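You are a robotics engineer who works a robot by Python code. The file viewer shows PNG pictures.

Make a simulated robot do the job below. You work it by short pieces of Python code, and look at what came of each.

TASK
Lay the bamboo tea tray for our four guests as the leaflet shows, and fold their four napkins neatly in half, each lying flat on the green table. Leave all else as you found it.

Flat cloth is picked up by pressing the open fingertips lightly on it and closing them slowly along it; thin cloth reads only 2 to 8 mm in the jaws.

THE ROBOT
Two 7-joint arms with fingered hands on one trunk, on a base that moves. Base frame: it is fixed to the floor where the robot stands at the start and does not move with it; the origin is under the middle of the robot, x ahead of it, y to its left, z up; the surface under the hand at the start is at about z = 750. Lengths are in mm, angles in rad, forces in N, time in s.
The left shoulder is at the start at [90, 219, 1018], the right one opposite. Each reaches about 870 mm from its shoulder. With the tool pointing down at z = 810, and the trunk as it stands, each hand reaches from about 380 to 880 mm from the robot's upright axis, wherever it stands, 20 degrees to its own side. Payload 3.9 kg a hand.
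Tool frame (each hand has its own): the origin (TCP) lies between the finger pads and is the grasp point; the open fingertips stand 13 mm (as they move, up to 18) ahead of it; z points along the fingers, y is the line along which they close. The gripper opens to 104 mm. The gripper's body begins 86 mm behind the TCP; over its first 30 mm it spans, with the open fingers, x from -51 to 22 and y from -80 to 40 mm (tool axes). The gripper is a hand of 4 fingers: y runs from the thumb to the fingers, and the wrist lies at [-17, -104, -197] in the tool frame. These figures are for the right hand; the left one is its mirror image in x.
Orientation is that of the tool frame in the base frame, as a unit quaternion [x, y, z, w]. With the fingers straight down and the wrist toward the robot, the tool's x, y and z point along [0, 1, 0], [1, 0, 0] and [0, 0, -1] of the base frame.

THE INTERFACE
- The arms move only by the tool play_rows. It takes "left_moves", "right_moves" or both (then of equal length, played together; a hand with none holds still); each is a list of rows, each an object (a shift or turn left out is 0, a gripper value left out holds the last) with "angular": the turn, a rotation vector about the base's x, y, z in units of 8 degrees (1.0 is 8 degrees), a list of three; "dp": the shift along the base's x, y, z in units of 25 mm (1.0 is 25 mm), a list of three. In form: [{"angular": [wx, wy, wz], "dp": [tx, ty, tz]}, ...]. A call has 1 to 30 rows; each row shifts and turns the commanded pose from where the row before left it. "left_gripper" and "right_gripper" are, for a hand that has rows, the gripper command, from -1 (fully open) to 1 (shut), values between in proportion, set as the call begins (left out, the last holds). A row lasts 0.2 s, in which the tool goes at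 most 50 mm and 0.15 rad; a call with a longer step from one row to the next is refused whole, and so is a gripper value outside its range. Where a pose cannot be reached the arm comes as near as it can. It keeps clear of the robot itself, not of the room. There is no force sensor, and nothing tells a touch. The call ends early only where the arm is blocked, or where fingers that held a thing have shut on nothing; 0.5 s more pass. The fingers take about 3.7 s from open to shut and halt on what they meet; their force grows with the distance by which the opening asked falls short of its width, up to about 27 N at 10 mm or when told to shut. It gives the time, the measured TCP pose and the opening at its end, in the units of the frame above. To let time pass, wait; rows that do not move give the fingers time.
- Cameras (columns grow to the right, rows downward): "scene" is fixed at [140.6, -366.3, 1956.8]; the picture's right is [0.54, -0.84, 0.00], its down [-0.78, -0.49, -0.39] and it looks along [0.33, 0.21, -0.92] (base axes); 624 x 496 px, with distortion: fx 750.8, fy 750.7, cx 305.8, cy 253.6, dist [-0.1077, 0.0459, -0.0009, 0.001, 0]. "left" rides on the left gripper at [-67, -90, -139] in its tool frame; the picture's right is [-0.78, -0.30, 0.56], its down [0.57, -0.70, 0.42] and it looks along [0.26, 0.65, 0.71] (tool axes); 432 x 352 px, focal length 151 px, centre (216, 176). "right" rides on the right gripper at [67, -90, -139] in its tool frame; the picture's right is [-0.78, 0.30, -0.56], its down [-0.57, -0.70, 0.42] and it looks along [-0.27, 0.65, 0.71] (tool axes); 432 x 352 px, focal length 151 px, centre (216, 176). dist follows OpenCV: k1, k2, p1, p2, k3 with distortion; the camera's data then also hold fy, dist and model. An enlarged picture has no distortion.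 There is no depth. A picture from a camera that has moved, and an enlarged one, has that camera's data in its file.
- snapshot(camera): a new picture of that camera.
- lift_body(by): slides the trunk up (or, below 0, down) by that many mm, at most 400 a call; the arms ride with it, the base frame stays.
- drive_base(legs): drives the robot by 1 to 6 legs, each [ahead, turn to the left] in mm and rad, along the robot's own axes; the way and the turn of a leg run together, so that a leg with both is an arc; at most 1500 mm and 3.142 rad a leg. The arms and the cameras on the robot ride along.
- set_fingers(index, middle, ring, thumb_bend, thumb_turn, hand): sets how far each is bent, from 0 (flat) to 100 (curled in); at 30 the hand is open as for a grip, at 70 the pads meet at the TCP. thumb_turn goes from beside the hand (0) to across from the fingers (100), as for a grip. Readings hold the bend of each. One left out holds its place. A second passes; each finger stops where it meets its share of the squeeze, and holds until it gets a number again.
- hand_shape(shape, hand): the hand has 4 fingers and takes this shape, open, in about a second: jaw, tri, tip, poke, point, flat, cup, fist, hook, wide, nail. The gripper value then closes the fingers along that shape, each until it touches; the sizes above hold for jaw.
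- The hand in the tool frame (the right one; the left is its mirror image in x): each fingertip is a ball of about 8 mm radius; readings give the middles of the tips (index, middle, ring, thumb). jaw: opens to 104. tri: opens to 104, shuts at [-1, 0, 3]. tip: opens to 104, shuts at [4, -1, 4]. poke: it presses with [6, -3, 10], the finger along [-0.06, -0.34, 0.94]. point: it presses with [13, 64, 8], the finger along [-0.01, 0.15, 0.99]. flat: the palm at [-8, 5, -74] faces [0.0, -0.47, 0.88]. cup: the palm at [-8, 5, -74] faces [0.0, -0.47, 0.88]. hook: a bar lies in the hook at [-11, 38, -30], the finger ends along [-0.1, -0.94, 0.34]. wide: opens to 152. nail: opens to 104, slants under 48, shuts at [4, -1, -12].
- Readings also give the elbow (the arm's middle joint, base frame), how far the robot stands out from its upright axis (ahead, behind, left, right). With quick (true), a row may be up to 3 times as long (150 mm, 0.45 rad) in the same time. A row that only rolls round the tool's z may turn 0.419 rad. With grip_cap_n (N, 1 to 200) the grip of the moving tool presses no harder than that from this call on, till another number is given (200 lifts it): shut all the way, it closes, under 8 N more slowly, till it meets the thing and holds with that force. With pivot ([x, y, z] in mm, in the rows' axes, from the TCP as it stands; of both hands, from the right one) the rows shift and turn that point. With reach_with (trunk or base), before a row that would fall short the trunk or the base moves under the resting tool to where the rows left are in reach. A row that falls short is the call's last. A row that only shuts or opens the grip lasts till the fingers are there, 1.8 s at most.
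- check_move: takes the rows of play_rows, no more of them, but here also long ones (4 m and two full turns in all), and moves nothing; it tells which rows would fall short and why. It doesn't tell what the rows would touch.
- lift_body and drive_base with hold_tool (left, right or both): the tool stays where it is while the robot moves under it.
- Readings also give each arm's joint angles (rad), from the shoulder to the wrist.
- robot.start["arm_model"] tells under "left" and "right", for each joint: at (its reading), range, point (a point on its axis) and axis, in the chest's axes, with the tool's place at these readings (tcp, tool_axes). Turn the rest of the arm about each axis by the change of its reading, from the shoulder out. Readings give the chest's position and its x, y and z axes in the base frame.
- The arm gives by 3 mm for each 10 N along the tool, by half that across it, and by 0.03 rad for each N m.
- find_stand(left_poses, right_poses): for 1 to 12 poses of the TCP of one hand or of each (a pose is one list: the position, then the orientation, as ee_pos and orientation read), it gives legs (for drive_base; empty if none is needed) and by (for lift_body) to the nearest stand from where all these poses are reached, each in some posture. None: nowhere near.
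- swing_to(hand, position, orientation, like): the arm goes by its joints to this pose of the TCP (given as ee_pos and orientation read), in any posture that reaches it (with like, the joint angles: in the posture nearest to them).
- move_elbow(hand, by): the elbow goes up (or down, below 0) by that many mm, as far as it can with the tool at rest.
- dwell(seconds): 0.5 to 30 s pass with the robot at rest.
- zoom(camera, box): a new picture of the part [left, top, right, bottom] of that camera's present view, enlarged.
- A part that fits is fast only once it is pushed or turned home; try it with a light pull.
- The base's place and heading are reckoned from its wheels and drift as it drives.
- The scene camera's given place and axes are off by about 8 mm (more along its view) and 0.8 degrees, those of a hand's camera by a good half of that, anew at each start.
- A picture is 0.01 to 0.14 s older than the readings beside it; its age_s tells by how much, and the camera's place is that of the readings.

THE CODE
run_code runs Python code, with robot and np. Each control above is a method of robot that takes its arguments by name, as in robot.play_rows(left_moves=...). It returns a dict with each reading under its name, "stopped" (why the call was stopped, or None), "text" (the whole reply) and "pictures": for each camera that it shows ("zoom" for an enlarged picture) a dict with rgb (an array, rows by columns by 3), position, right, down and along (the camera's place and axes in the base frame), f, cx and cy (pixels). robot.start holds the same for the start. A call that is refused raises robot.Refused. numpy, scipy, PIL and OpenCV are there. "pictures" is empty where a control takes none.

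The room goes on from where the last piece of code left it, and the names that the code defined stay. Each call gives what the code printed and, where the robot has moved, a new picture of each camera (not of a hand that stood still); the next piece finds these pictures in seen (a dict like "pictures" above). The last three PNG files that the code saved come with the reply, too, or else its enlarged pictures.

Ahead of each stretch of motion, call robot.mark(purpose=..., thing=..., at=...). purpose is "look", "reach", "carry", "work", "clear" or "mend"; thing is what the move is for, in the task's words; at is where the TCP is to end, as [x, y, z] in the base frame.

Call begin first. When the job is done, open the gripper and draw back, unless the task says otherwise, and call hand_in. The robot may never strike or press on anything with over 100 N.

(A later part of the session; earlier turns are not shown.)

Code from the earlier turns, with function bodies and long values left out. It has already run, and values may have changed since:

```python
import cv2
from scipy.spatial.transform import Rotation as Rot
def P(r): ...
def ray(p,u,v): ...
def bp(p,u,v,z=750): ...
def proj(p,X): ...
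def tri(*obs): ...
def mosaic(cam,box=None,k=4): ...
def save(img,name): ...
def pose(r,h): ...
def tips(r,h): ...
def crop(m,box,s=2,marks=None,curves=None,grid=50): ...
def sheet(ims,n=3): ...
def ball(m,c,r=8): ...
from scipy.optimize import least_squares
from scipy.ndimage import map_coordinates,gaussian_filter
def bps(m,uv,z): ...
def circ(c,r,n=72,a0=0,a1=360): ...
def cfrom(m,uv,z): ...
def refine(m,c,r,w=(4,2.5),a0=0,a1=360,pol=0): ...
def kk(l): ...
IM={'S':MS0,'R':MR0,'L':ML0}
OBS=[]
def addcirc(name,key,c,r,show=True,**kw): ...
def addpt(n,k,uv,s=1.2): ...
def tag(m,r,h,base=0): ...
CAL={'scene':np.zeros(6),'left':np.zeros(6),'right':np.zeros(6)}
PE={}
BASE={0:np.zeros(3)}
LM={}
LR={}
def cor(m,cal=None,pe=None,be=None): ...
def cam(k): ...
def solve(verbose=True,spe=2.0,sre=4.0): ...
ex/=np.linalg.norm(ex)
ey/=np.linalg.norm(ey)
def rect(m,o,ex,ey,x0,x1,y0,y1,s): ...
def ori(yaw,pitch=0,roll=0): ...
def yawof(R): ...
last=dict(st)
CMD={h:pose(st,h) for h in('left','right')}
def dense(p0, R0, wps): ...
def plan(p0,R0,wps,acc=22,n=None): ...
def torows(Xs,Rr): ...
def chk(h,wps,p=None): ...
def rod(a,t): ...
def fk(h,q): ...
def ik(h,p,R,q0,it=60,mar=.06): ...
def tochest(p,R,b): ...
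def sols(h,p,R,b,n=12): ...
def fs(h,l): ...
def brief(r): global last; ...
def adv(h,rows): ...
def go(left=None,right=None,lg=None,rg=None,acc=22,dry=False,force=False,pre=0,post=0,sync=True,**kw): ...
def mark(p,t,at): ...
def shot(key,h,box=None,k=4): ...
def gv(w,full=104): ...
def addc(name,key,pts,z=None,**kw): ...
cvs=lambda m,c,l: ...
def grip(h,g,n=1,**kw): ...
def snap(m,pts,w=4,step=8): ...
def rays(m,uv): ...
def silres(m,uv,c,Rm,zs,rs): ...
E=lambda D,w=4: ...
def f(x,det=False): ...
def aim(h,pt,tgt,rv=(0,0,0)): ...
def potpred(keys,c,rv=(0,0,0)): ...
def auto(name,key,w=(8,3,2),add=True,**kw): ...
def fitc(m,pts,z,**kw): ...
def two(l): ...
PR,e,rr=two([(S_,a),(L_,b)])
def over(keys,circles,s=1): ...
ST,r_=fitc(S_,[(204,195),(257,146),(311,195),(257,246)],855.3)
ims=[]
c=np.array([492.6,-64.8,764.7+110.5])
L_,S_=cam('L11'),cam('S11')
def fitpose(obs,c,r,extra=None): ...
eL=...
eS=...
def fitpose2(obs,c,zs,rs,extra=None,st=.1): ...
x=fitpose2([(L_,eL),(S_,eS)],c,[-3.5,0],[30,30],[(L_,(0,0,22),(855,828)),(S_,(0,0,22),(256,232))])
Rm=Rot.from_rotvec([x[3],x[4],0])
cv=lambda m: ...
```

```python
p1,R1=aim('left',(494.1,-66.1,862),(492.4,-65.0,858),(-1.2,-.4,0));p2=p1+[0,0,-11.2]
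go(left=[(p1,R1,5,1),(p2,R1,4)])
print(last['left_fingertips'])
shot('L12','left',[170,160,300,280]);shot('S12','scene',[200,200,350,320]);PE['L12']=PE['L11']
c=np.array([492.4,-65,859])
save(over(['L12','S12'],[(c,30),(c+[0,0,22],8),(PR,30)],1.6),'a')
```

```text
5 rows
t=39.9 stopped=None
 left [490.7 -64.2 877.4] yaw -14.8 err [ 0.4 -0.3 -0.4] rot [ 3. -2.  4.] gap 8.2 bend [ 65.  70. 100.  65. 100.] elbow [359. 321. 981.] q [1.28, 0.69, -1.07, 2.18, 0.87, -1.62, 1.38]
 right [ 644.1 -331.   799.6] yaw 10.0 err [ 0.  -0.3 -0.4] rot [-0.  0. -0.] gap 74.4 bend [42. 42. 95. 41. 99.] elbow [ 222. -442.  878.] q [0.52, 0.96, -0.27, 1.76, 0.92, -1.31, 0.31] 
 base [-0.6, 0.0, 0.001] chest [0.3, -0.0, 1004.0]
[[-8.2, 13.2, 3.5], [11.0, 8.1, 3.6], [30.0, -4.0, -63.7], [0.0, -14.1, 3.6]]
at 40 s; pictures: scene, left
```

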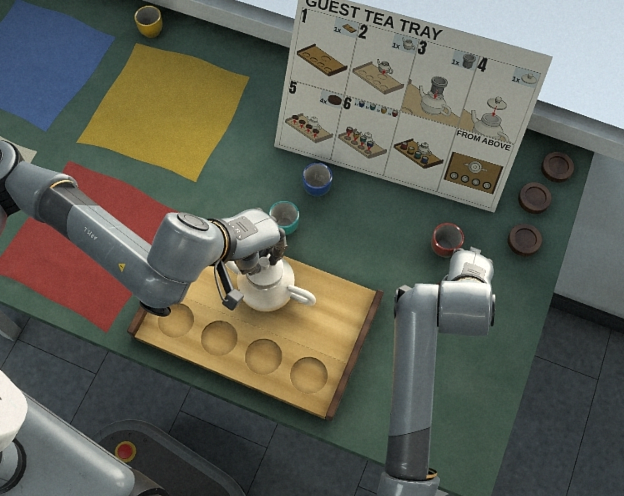

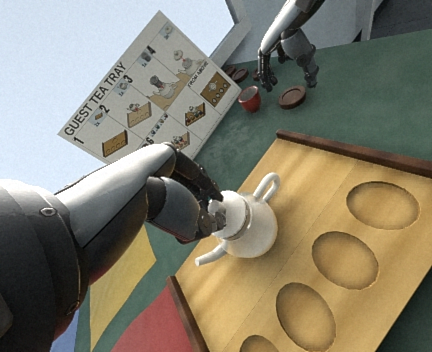

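View /workdir/runs/start0/a.png

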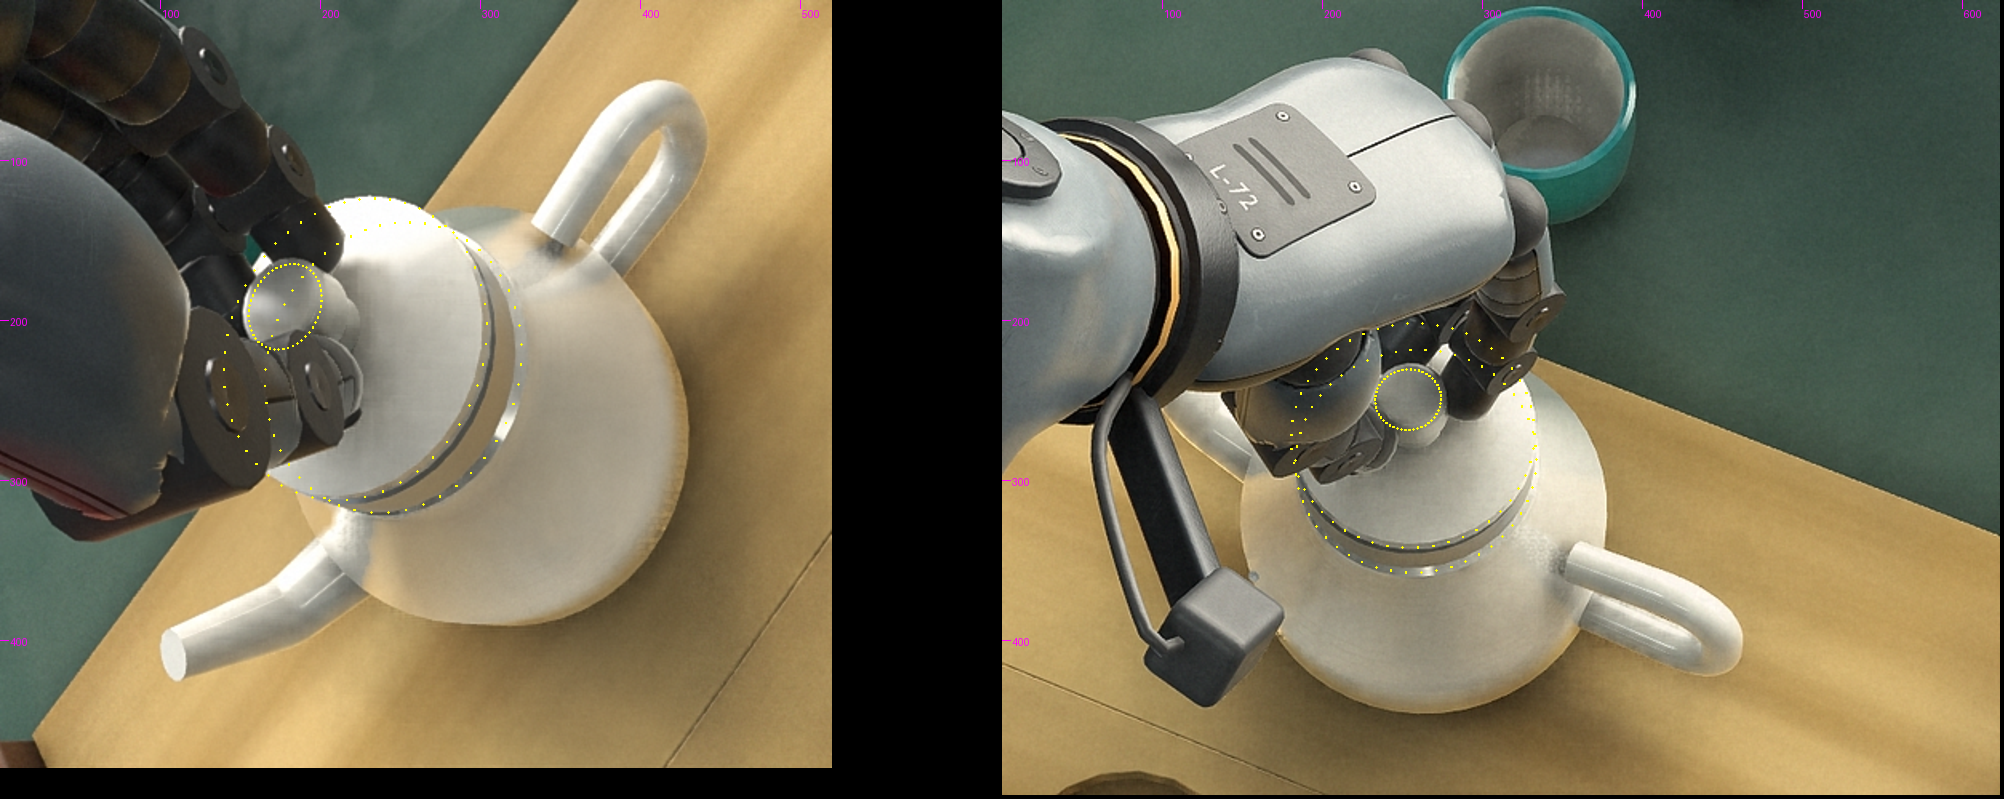

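```python
def emu(h,wps,dz,dx=0):
    p0,R0=CMD[h];X=[p0]+[np.array(w[0],float)-[dx if len(w)<3 else w[2],0,dz] for w in wps]
    r=robot.check_move(**{h+'_moves':torows(np.array(X),[R0]+[w[1] for w in wps])});return r['text'].split('\n')[0][:170]
H=[LM['h%d'%i] for i in(1,2,3,4)]
for dz in (150,180,210):
  for i in(0,3):
    for y in (10,30,50):
        h=H[i];print(dz,i,y,emu('right',[((644,-330,760),ori(10)),((644,-330,820),ori(10)),((430,-290,820),ori(y)),((h[0],h[1],820),ori(y)),((h[0],h[1],772),ori(y)),((h[0],h[1],870),ori(y))],dz))
  for n,y,dxs in(('s2',0,(60,80,100,120)),('s3',10,(150,170,190,210)),('s4',15,(240,260,280,300))):
    s=LM[n];print(dz,n,[(dx,emu('right',[((s[0],s[1],800),ori(y)),((s[0],s[1],758),ori(y))],dz,dx)[:5]) for dx in dxs])
```

```text
150 0 10 every row is in reach
150 0 30 every row is in reach
150 0 50 every row is in reach
150 3 10 right hand would fall short: row 6 (row 6: the arm would meet the robot's body; short by 8.0 mm and 0.0 rad; another posture of the arm reaches the last pose; with reach_
150 3 30 every row is in reach
150 3 50 every row is in reach
150 s2 [(60, 'every'), (80, 'every'), (100, 'every'), (120, 'every')]
150 s3 [(150, 'every'), (170, 'every'), (190, 'every'), (210, 'every')]
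150 s4 [(240, 'every'), (260, 'every'), (280, 'every'), (300, 'every')]
180 0 10 every row is in reach
180 0 30 every row is in reach
180 0 50 every row is in reach
180 3 10 every row is in reach
180 3 30 every row is in reach
180 3 50 every row is in reach
180 s2 [(60, 'every'), (80, 'every'), (100, 'every'), (120, 'every')]
180 s3 [(150, 'every'), (170, 'every'), (190, 'every'), (210, 'every')]
180 s4 [(240, 'every'), (260, 'every'), (280, 'every'), (300, 'every')]
210 0 10 every row is in reach
210 0 30 every row is in reach
210 0 50 every row is in reach
210 3 10 every row is in reach
210 3 30 every row is in reach
210 3 50 every row is in reach
210 s2 [(60, 'right'), (80, 'every'), (100, 'every'), (120, 'every')]
210 s3 [(150, 'right'), (170, 'every'), (190, 'every'), (210, 'every')]
210 s4 [(240, 'right'), (260, 'every'), (280, 'every'), (300, 'every')]
at 40 s; pictures: scene
```

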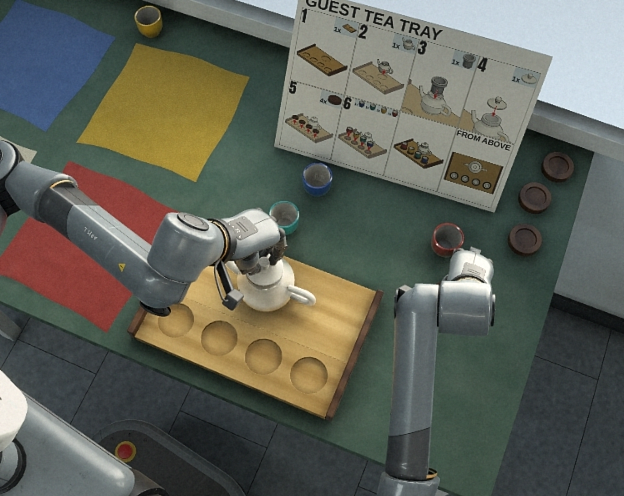

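```python
for dz in (190,230,270):
  for dx in (90,180,270):
    out=[]
    for i in range(4):
      h=H[i];ok=[]
      for y in (20,45,70,90):
        t=emu('right',[((800,-380,810),ori(10)),((620,-340,810),ori(y/2)),((450,-300,810),ori(y)),((h[0],h[1],805),ori(y)),((h[0],h[1],772),ori(y))] if dx>100 else [((620,-340,810),ori(y/2)),((450,-300,810),ori(y)),((h[0],h[1],805),ori(y)),((h[0],h[1],772),ori(y))],dz,dx)
        if t.startswith('every'): ok.append(y)
      out.append(ok)
    s=LM[{90:'s2',180:'s3',270:'s4'}[dx]]
    print(dz,dx,out,'pick',emu('right',[((s[0],s[1],800),ori(10)),((s[0],s[1],758),ori(10))],dz,dx)[:5])
```

```text
190 90 [[20, 45, 70, 90], [20, 45, 70, 90], [20, 45, 70, 90], [20, 45, 70, 90]] pick every
190 180 [[], [], [45], [45]] pick every
190 270 [[], [], [90], [90]] pick every
230 90 [[20, 45, 70, 90], [20, 45, 70, 90], [20, 45, 70, 90], [20, 45, 70, 90]] pick every
230 180 [[20, 45, 70, 90], [20, 45, 70, 90], [20, 45, 70, 90], [20, 45, 70, 90]] pick every
230 270 [[70, 90], [70, 90], [20, 70, 90], [20, 70, 90]] pick every
270 90 [[20, 45, 70, 90], [20, 45, 70, 90], [20, 45, 70, 90], [20, 45, 70, 90]] pick right
270 180 [[20, 45, 70, 90], [20, 45, 70, 90], [20, 45, 70, 90], [20, 45, 70, 90]] pick right
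270 270 [[70, 90], [45, 70, 90], [20, 45, 70, 90], [20, 45, 70, 90]] pick right
at 40 s; pictures: scene
```

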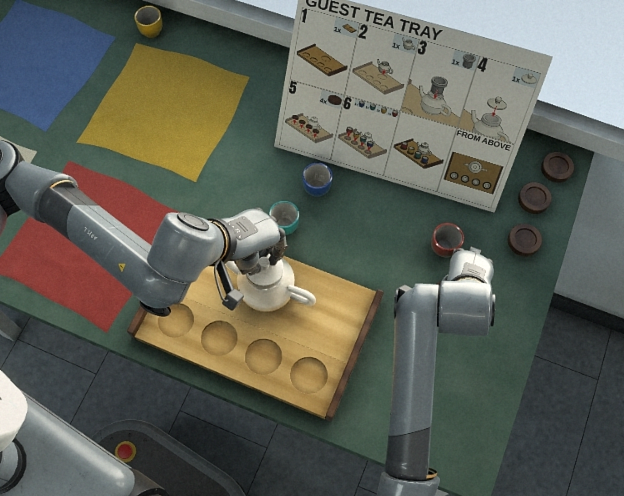

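```python
mark('clear','lid',(491,-64,1108))
r=grip('left',gv(40))
r=robot.lift_body(by=230,hold_tool='right')
CMD['left']=(CMD['left'][0]+[0,0,230],CMD['left'][1]);brief(r)
shot('R13','right');shot('S13','scene',[200,200,350,320]);shot('L13','left')
save(IM['L13'],'b');save(IM['S13'],'c')
ims=[]
auto('s1_in','R13',w=(4,2));auto('red','R13',w=(4,2))
solve(False);print(PE['R13'],LM['s1_in'])
c=LM['s1_in']
m=cam('R13');a=crop(m,[690,750,910,980],4,curves=[proj(m,circ(c+[0,0,z],r,60)) for z,r in((0,19.4),(0,28.3),(-16,29),(-4,19.4))])
m=cam('L11');b=crop(m,[1105,340,1240,460],6,curves=[proj(m,circ(c+[0,0,z],r,60)) for z,r in((0,19.4),(0,28.3),(-16,29),(-4,19.4))])
save(sheet([a,b]),'a')
```

```text
t=41.5 stopped=None
 left [490.6 -64.2 877.3] yaw -14.9 err [ 0.3 -0.3 -0.5] rot [ 3. -2.  1.] gap 40.4 bend [ 55.  55.  95.  54. 100.] elbow [359. 321. 981.] q [1.28, 0.69, -1.07, 2.18, 0.87, -1.62, 1.38]
 right [ 644.1 -331.   799.5] yaw 10.0 err [ 0.  -0.3 -0.5] rot [-0.  0. -0.] gap 74.4 bend [42. 42. 95. 41. 99.] elbow [ 222. -442.  878.] q [0.52, 0.96, -0.27, 1.76, 0.92, -1.31, 0.31] 
 base [-0.6, 0.0, 0.001] chest [0.3, -0.0, 1004.0]
left tips [[-8.4, 27.9, 4.3], [11.2, 27.1, 3.6], [29.9, -7.3, -53.5], [-0.4, -29.0, 3.2]]
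t=45.4 stopped=None
 left [ 490.8  -63.9 1107.1] yaw -14.9 err [ 0.5 -0.  -0.7] rot [ 3. -2.  1.] gap 40.6 bend [ 55.  55.  95.  54. 100.] elbow [ 359.  321. 1212.] q [1.29, 0.7, -1.08, 2.19, 0.87, -1.61, 1.39]
 right [ 643.9 -331.   798.9] yaw 10.0 err [-0.2 -0.3 -1.1] rot [ 1.  2. -0.] gap 74.4 bend [42. 42. 95. 41. 99.] elbow [ 197. -401. 1039.] q [0.36, 0.74, -0.47, 1.43, 0.7, -0.84, 0.22] 
 base [-0.6, 0.0, 0.001] chest [0.4, -0.1, 1233.5]
s1_in R13 [ 639.7 -331.3  768. ] 20.28 0.23
red R13 [ 726.7 -281.9  800.2] 27.79 0.43
[ 0.2 -0.4 -0.6 -2.4  1.   4.6] [ 643.8 -330.4  768.2]
at 45 s; pictures: scene, left, b.png, c.png, a.png
```

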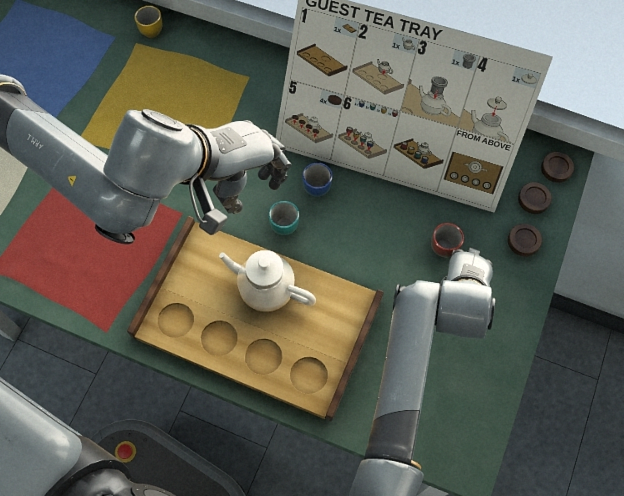

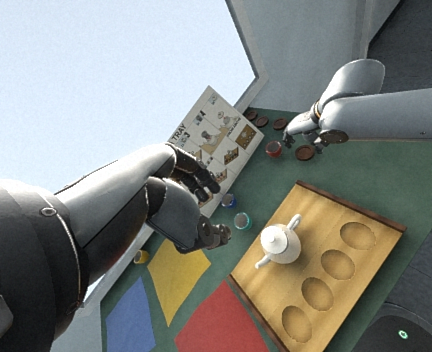

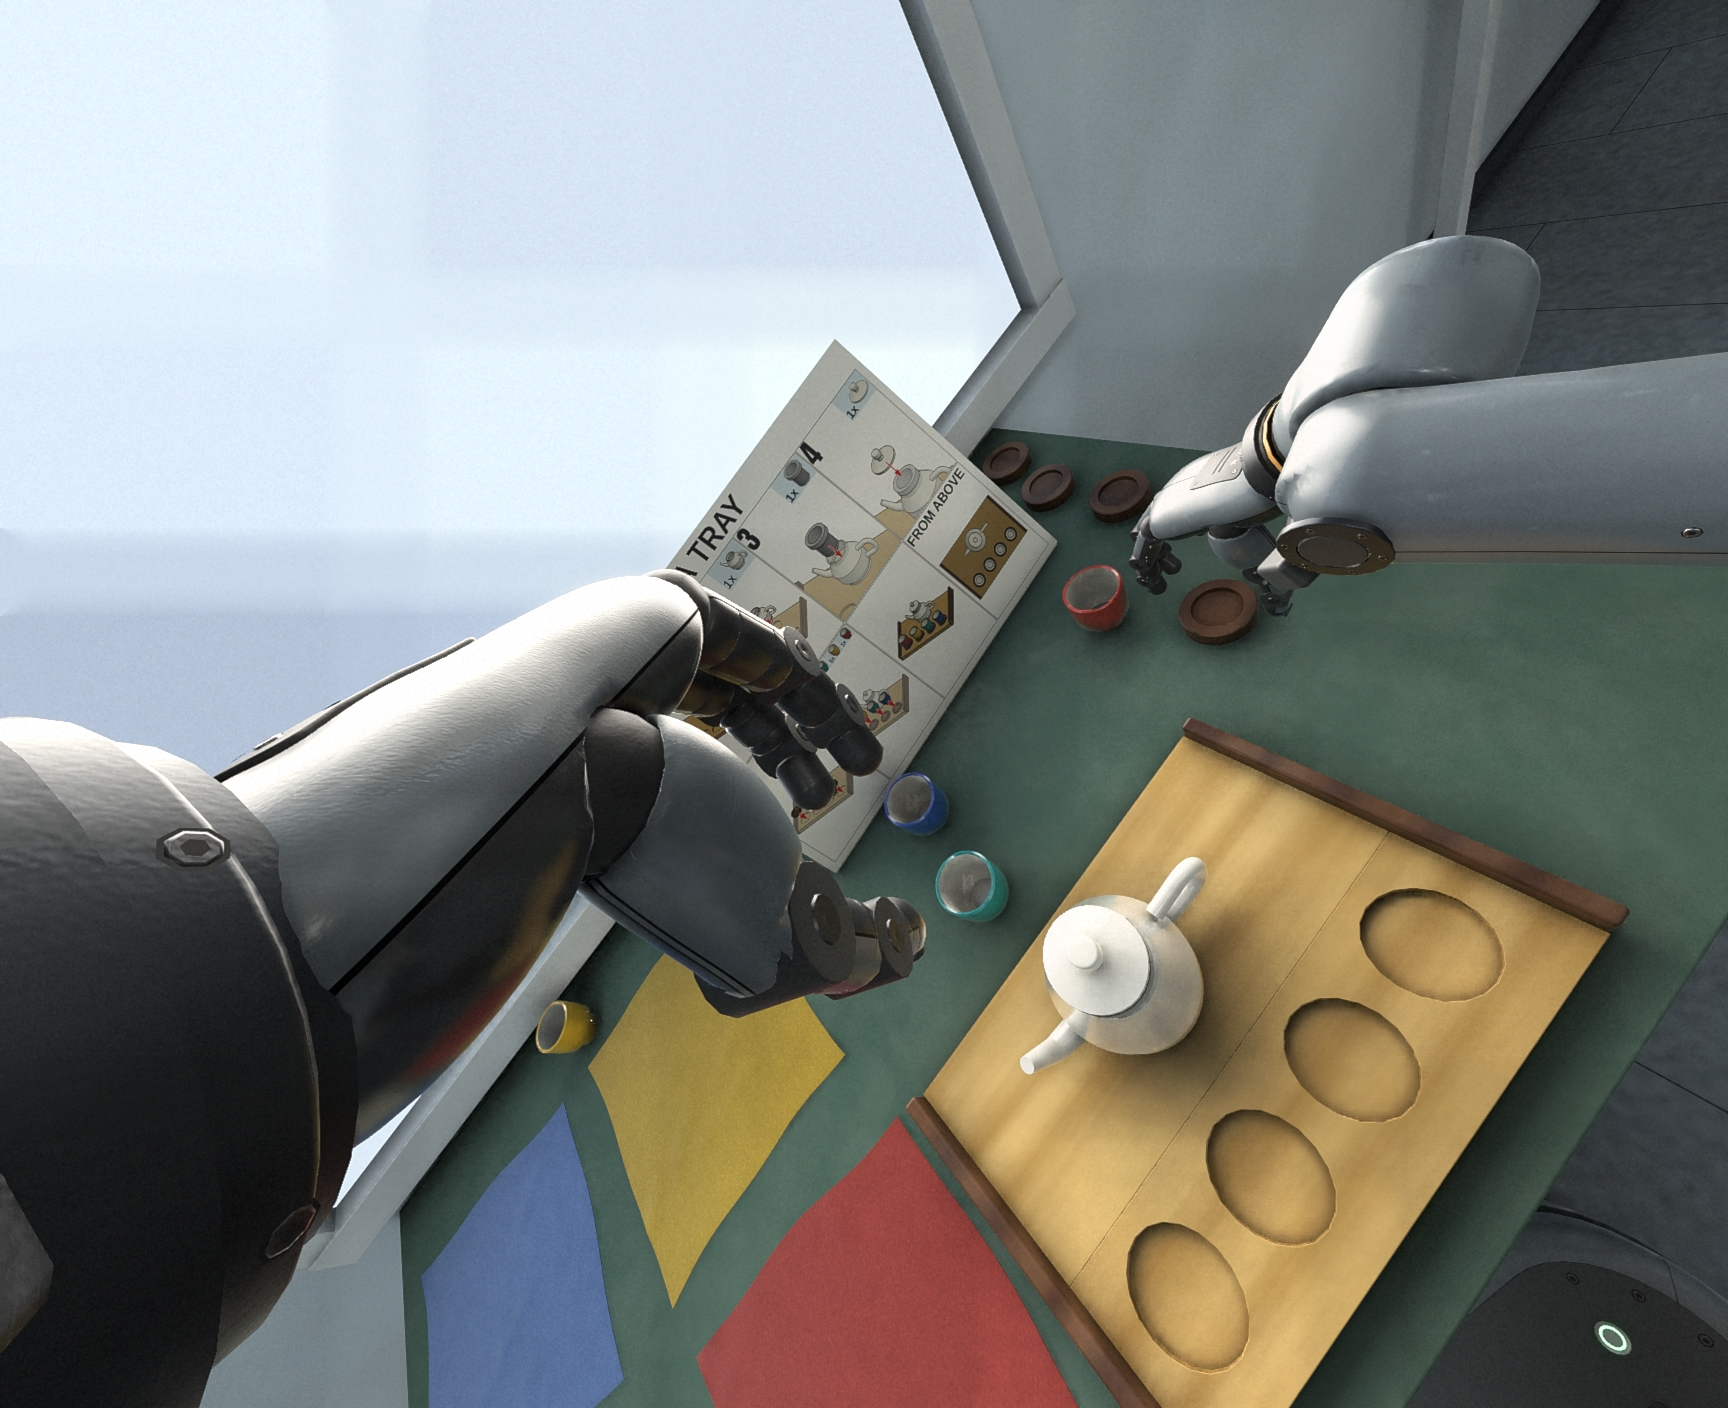

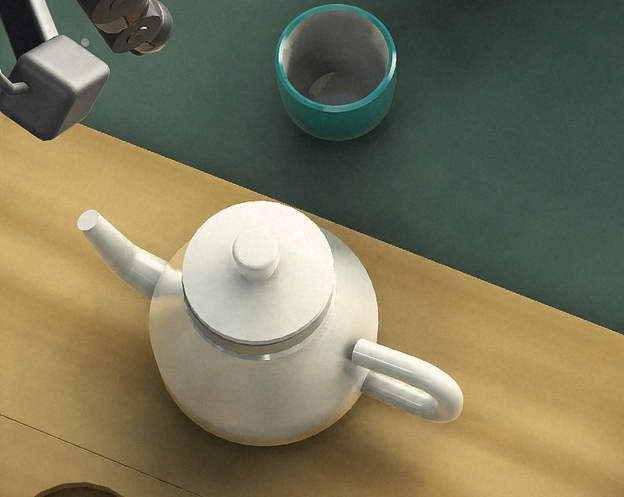

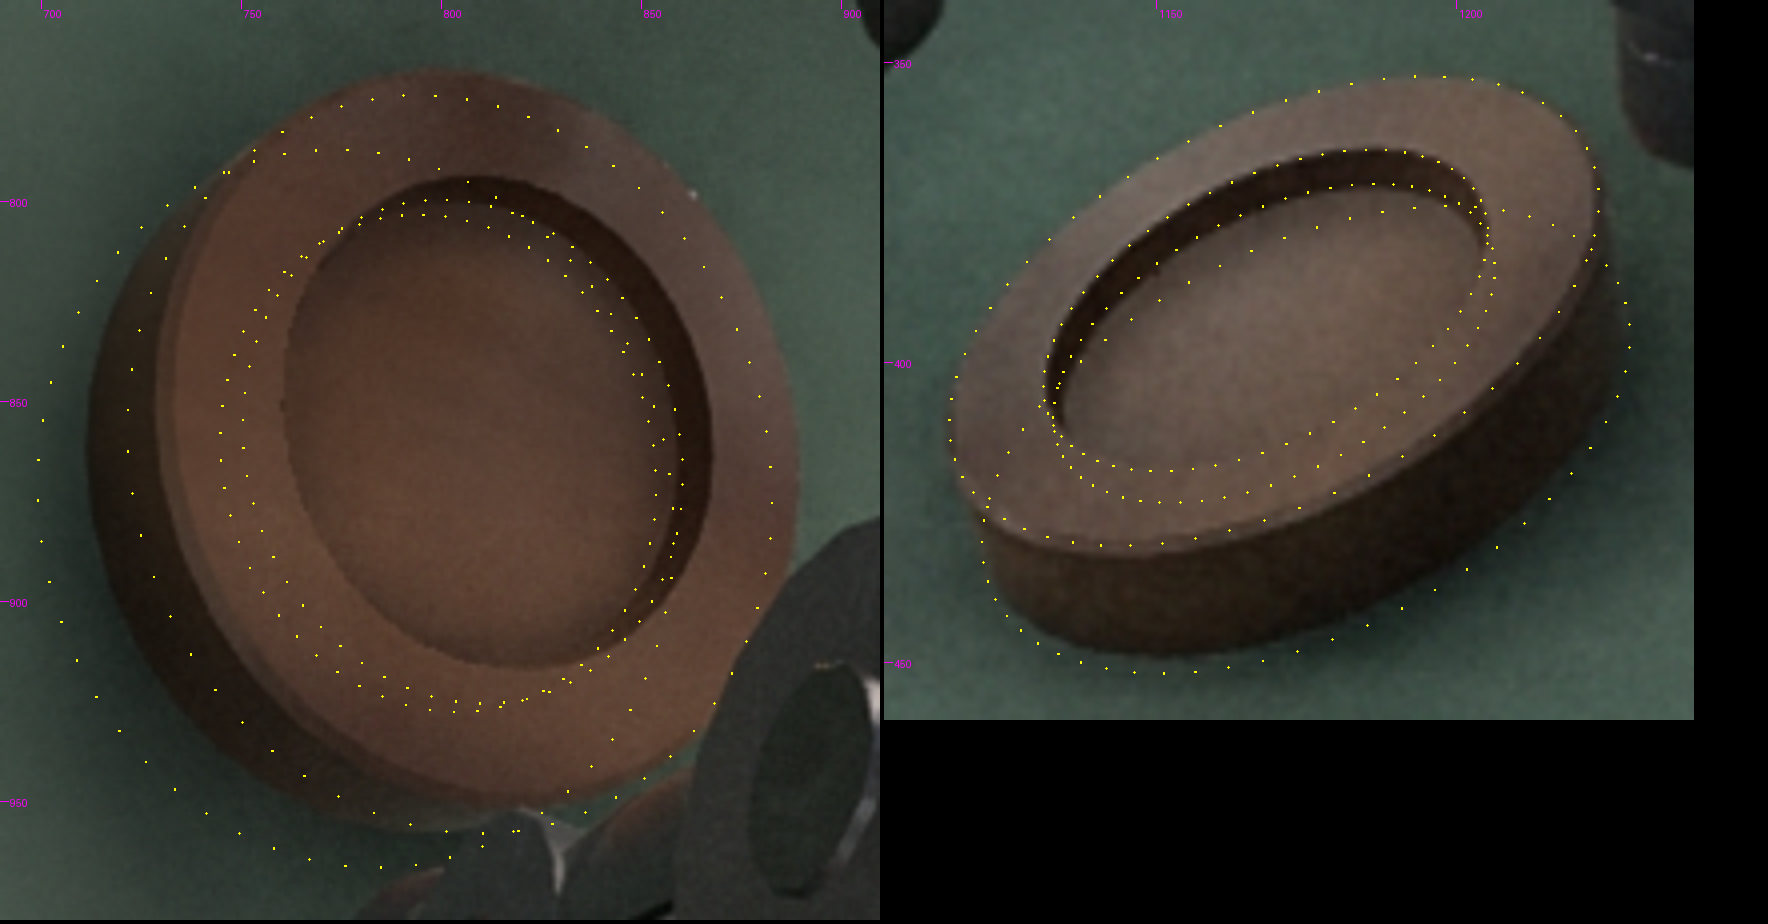

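```python
def coarse(m,c,r,S=14,a0=0,a1=360):
    m=P(m)
    if 'sm' not in m: m['sm']=gaussian_filter(m['rgb'].astype(np.float32),(1,1,0))
    uv=proj(m,circ(c,r,72,a0,a1));tg=np.gradient(uv,axis=0);nn=np.stack([tg[:,1],-tg[:,0]],1);nn/=np.linalg.norm(nn,axis=1)[:,None]
    sh=np.stack(np.meshgrid(np.arange(-S,S+1),np.arange(-S,S+1)),-1).reshape(-1,2)
    p=uv[None]+sh[:,None];H_,W_=m['sm'].shape[:2]
    def val(q): return np.stack([map_coordinates(m['sm'][...,k],[q[...,1],q[...,0]],order=1,mode='nearest') for k in range(3)],-1)
    g=np.linalg.norm(val(p+nn)-val(p-nn),axis=-1)*((p[...,0]>2)&(p[...,0]<W_-3)&(p[...,1]>2)&(p[...,1]<H_-3))
    sc=np.sqrt(np.minimum(g,25)).mean(1);k=sc.argmax();return uv+sh[k],sh[k]
def auto(name,key,S=14,w=(2,1.5),**kw):
    m=IM[key];uv,sh=coarse(cam(key),LM[name],LR[name],S);c,r=cfrom(m,uv,LM[name][2]);print(sh,end=' ')
    addcirc(name,key,c,r,w=w,**kw)
def autopt(name,key,ref,S=14,hw=14):
    """match a planar leaflet/cloth point from picture ref by warping"""
    a,b=cam(ref),cam(key);uv0=[o for o in OBS if o['n']==name and o['k']==ref][0]['uv'];X=LM[name]
    n=np.cross(ex,ey) if name[:2] in('lf','fa','g1','g2','g3','g4') else np.array([0,0,1.])
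    u=proj(b,X);g=np.stack(np.meshgrid(np.arange(-hw,hw+1),np.arange(-hw,hw+1)),-1).reshape(-1,2)+u
    d=rays(b,g);Y=b['position']+d*(((X-b['position'])@n)/(d@n))[:,None];w=(proj(a,Y)-proj(a,X)+uv0).reshape(2*hw+1,2*hw+1,2).astype(np.float32)
    T=cv2.remap(a['rgb'],w[...,0],w[...,1],cv2.INTER_LINEAR);x0,y0=int(round(u[0]))-hw-S,int(round(u[1]))-hw-S
    if x0<0 or y0<0 or x0+2*(hw+S)+1>b['rgb'].shape[1] or y0+2*(hw+S)+1>b['rgb'].shape[0]: return
    r=cv2.matchTemplate(b['rgb'][y0:y0+2*(hw+S)+1,x0:x0+2*(hw+S)+1],T,cv2.TM_CCOEFF_NORMED);j,i=np.unravel_index(r.argmax(),r.shape)
    if r.max()<.75 or min(i,j)==0 or max(i,j)==2*S: return
    sub=lambda a_,b_,c_:.5*(a_-c_)/(a_-2*b_+c_)
    uv=np.array([x0+hw+i+sub(*r[j,i-1:i+2]),y0+hw+j+sub(*r[j-1:j+2,i])]);addpt(name,key,uv,1.);print(name,uv-u,round(float(r.max()),2),end='; ')
def autopts(key,**kw):
    for n in ['g1','g26','g37','g48','faTL','faBR','faPot','lfBR','lfBL','seamL','seamR']: 
        if (LM[n]-cam(key)['position'])@cam(key)['along']>30: autopt(n,key,'S',**kw)
    print()
ims=[];OBS[:]=[o for o in OBS if o['k']!='R13'];PE.pop('R13')
auto('s1_in','R13');auto('red','R13');autopts('R13')
PE['L13']=PE['L11']
for n in('h1','h2','h3','h4','teal','blue','red','yellow','s1','s2','s3'): auto(n,'L13',S=8)
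autopts('L13')
solve(False);print(PE['R13'],PE['L13'],LM['s1_in'],CAL)
save(sheet(ims,7),'a')
```

```text
[ 9 -8] s1_in R13 [ 643.7 -332.5  768.2] 20.13 0.08
[ 7 -6] red R13 [ 730.5 -281.9  800.4] 27.48 0.1
g48 [ 5.2 -2.6] 0.95; faTL [ 5.2 -3.9] 0.99; faBR [ 3.8 -3.4] 1.0; faPot [ 4.4 -3.6] 0.93; lfBR [ 3.8 -4.2] 0.85; 
[-1 -1] h1 L13 [362.2  36.2 771. ] 29.93 0.11
[-1 -1] h2 L13 [374.8 -41.7 771. ] 29.77 0.12
[-1  0] h3 L13 [ 387.3 -119.5  771. ] 29.76 0.12
[-2  0] h4 L13 [ 399.8 -197.1  770.8] 29.74 0.09
[-1 -1] teal L13 [607.3 -18.8 800.2] 25.76 0.22
[-1 -1] blue L13 [701.1 -27.8 800.3] 25.7 0.26
[-1 -1] red L13 [ 717.3 -274.2  800.4] 25.17 0.24
[-3  1] yellow L13 [836.2 446.9 800.3] 24.61 0.41
[-1  0] s1 L13 [ 635.9 -321.9  768.1] 28.21 0.22
[-1 -1] s2 L13 [ 801.1 -387.3  768.1] 28.12 0.24
[-1 -1] s3 L13 [ 885.3 -367.7  768.2] 28.19 0.29
g37 [-1.1 -0.5] 0.91; g48 [-0.8 -0.6] 0.87; faTL [-0.9 -0.5] 0.96; faBR [-0.6 -0.8] 0.96; faPot [-1.  -0.6] 0.88; lfBR [-0.2 -0.3] 0.96; lfBL [-0.3  0.3] 0.93; seamL [-0.4  0. ] 0.97; seamR [-1.8 -1.2] 0.95; 
[-2.7  0.1 -1.4 -1.  -0.3  0.4] [ 1.1  0.4  0.3 -1.6  0.7  1.1] [ 644.3 -330.6  768.1] {'scene': array([-0.9,  0.1,  7.2,  8.8,  1.4,  3.8]), 'left': array([-1. , -5.5, -3. ,  1.6, -0.4, -6.2]), 'right': array([ 1.1, -2.3,  8.6, -1.8, -4.8, -2.2])}
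at 45 s; pictures: a.png
```

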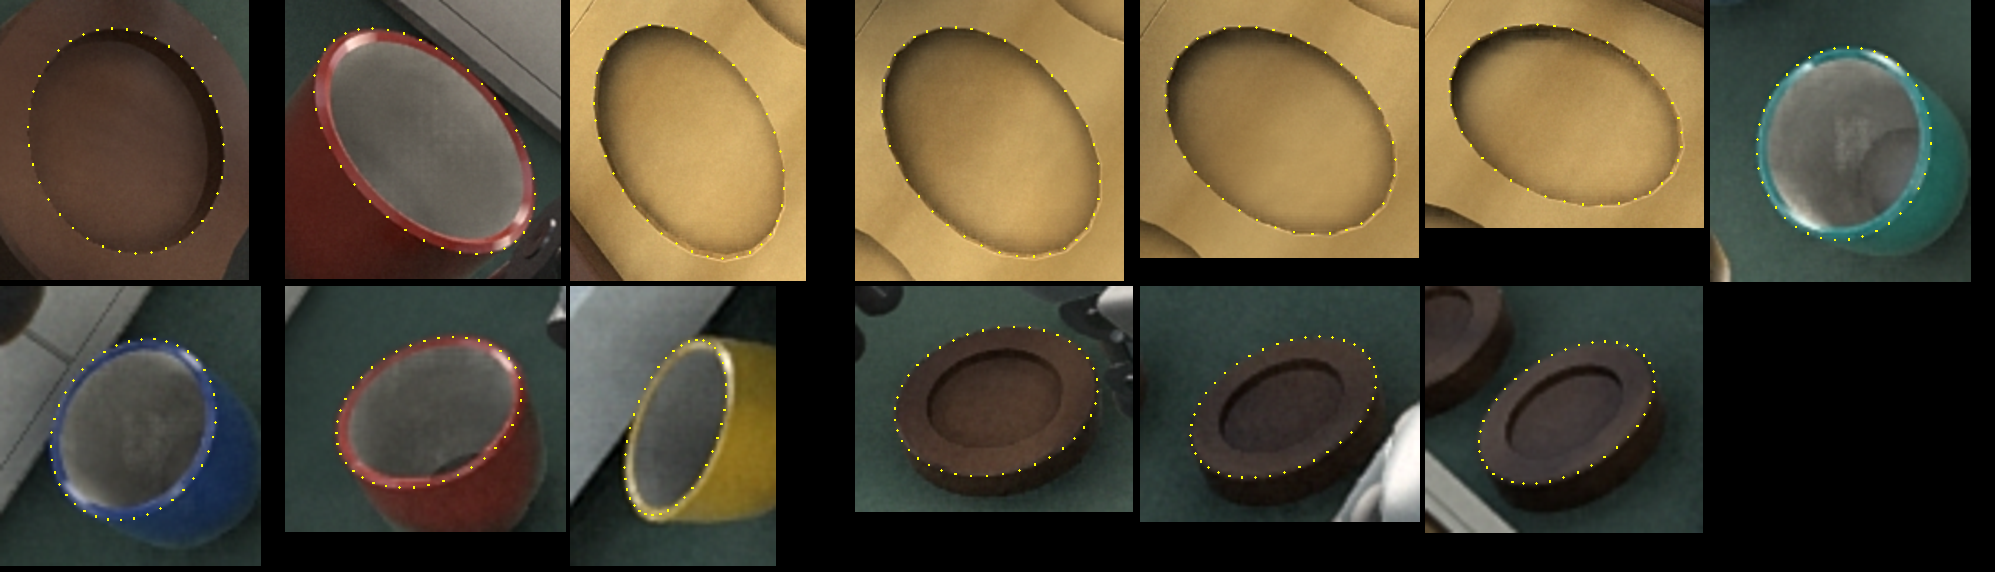

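```python
def told(key,X):
    m=IM[key];X=np.array(X,float)
    b=BASE.get(m.get('base',0),np.zeros(3));X=Rot.from_rotvec([0,0,-b[2]/1000]).apply(X-[b[0],b[1],0])
    return X-PE[key][:3]
s=LM['s1_in'];t=told('R13',s+[0,0,.1])+ori(10).apply([.8,.5,0]);print(t)
mark('reach','saucer',t)
go(right=[(t,ori(10),11)])
r=grip('right',gv(40),grip_cap_n=12)
shot('R14','right',[150,150,280,270]);PE['R14']=PE['R13']
save(over(['R14'],[(s,19.4),(s,28.5)],2),'a')
h=LM['h1']
go(right=[(t+[0,0,55],ori(10),25,35),((420,-230,822),ori(25),42,80),((h[0]+1,h[1],815),ori(35),42,20),((h[0]+1,h[1],796),ori(35),12)],dry=True)
```

```text
[ 647.3 -329.9  769.7]
3 rows
t=46.4 stopped=None
 left [ 490.9  -64.  1107.2] yaw -14.9 err [ 0.6 -0.1 -0.6] rot [ 3. -2.  1.] gap 40.6 bend [ 55.  55.  95.  54. 100.] elbow [ 360.  321. 1212.] q [1.29, 0.7, -1.08, 2.19, 0.87, -1.61, 1.39]
 right [ 647.9 -329.7  769.6] yaw 10.0 err [ 0.6  0.2 -0.1] rot [ 1.  2. -0.] gap 74.4 bend [42. 42. 95. 41. 99.] elbow [ 204. -389. 1032.] q [0.38, 0.7, -0.5, 1.32, 0.69, -0.78, 0.19] 
 base [-0.6, 0.0, 0.001] chest [0.5, -0.1, 1233.5]
t=47.7 stopped=None
 left [ 490.8  -63.9 1107.3] yaw -14.9 err [ 0.5 -0.  -0.5] rot [ 3. -2.  1.] gap 40.6 bend [ 55.  55.  95.  54. 100.] elbow [ 360.  321. 1213.] q [1.29, 0.7, -1.08, 2.18, 0.87, -1.61, 1.39]
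 right [ 647.4 -330.   769.4] yaw 10.0 err [ 0.1 -0.1 -0.3] rot [ 1.  2. -0.] gap 49.1 bend [ 51.  51.  98.  51. 100.] elbow [ 203. -389. 1032.] q [0.38, 0.7, -0.5, 1.32, 0.69, -0.78, 0.19] 
 base [-0.6, 0.0, 0.001] chest [0.4, -0.1, 1233.5]
right tips [[10.8, 32.2, 3.8], [-11.0, 32.0, 3.5], [-29.8, -7.2, -58.4], [0.7, -34.4, 2.2]]
18 rows: every row is in reach
at 48 s; pictures: scene, right, a.png
```

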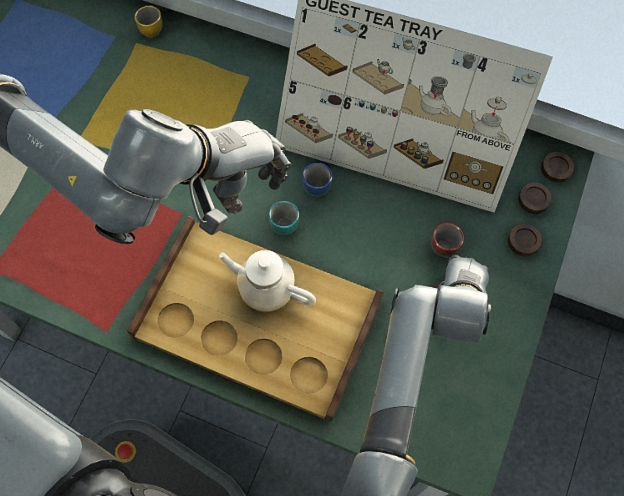

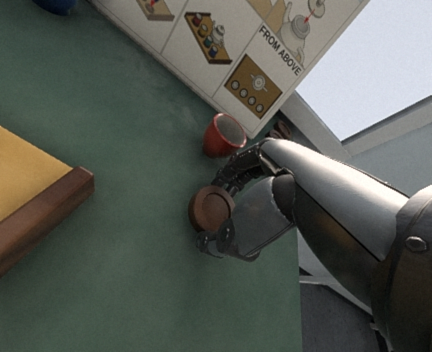

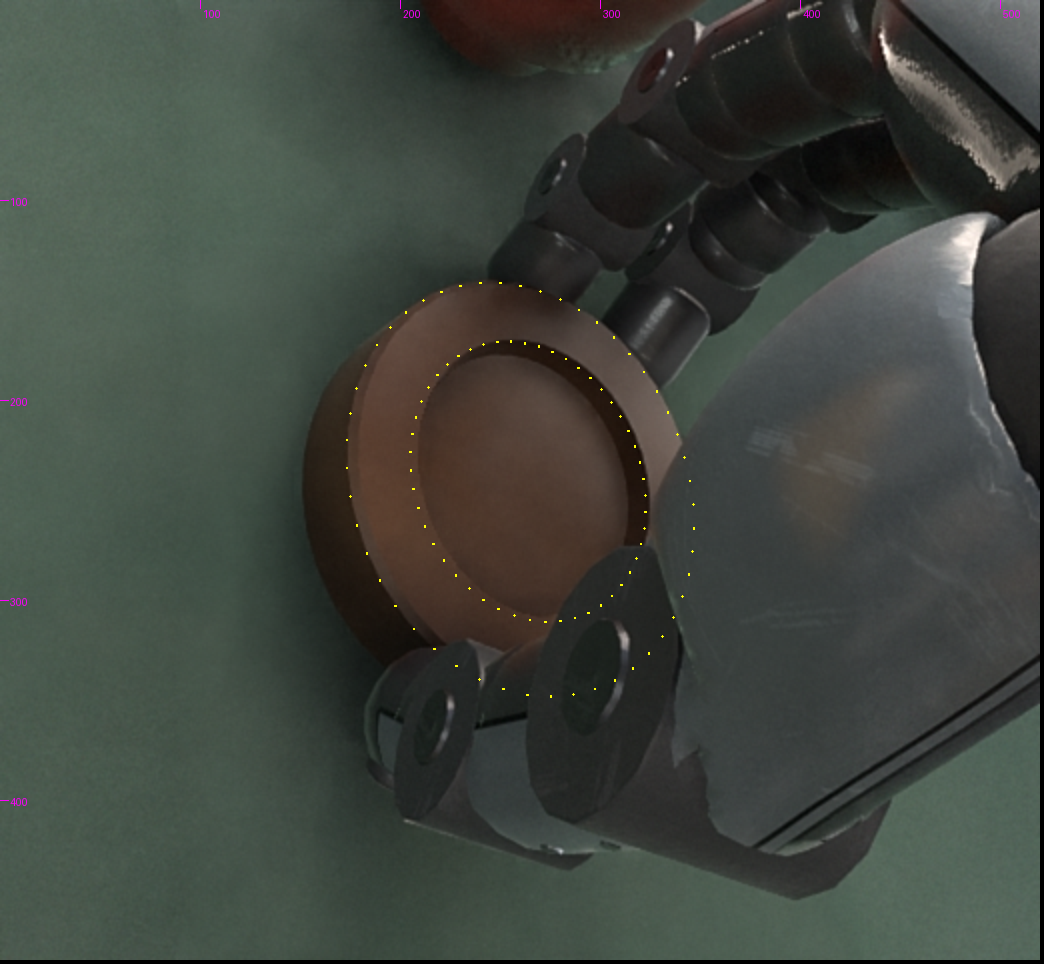

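```python
mark('carry','saucer',(h[0],h[1],782))
go(right=[(t+[0,0,55],ori(10),25,35),((400,-210,822),ori(25),42,70),((362,-60,818),ori(32),42,40),((h[0]+1,h[1],812),ori(35),35,14),((h[0]+1,h[1],795),ori(35),12)])
print(last['right_fingertips'])
shot('R15','right');shot('L15','left',[250,200,400,352]);PE['L15']=PE['L13']
save(IM['R15'],'a');save(IM['L15'],'b')
```

```text
18 rows
t=51.8 stopped=None
 left [ 489.9  -64.1 1107.4] yaw -14.9 err [-0.4 -0.2 -0.4] rot [ 3. -2.  1.] gap 40.6 bend [ 55.  55.  95.  54. 100.] elbow [ 360.  321. 1212.] q [1.29, 0.7, -1.08, 2.19, 0.87, -1.61, 1.39]
 right [364.9  30.7 794.2] yaw 34.9 err [-0.6 -0.7 -0.8] rot [ 1.  2. -2.] gap 49.0 bend [ 51.  52. 100.  51. 100.] elbow [  65. -305.  955.] q [-0.07, 0.37, -1.01, 2.07, -0.14, -1.13, 0.48] 
 base [-0.6, 0.0, 0.001] chest [0.3, 0.0, 1233.5]
[[10.8, 32.2, 3.8], [-11.0, 32.0, 3.5], [-30.5, -5.6, -64.2], [0.7, -34.4, 2.2]]
at 52 s; pictures: scene, right, a.png, b.png
```

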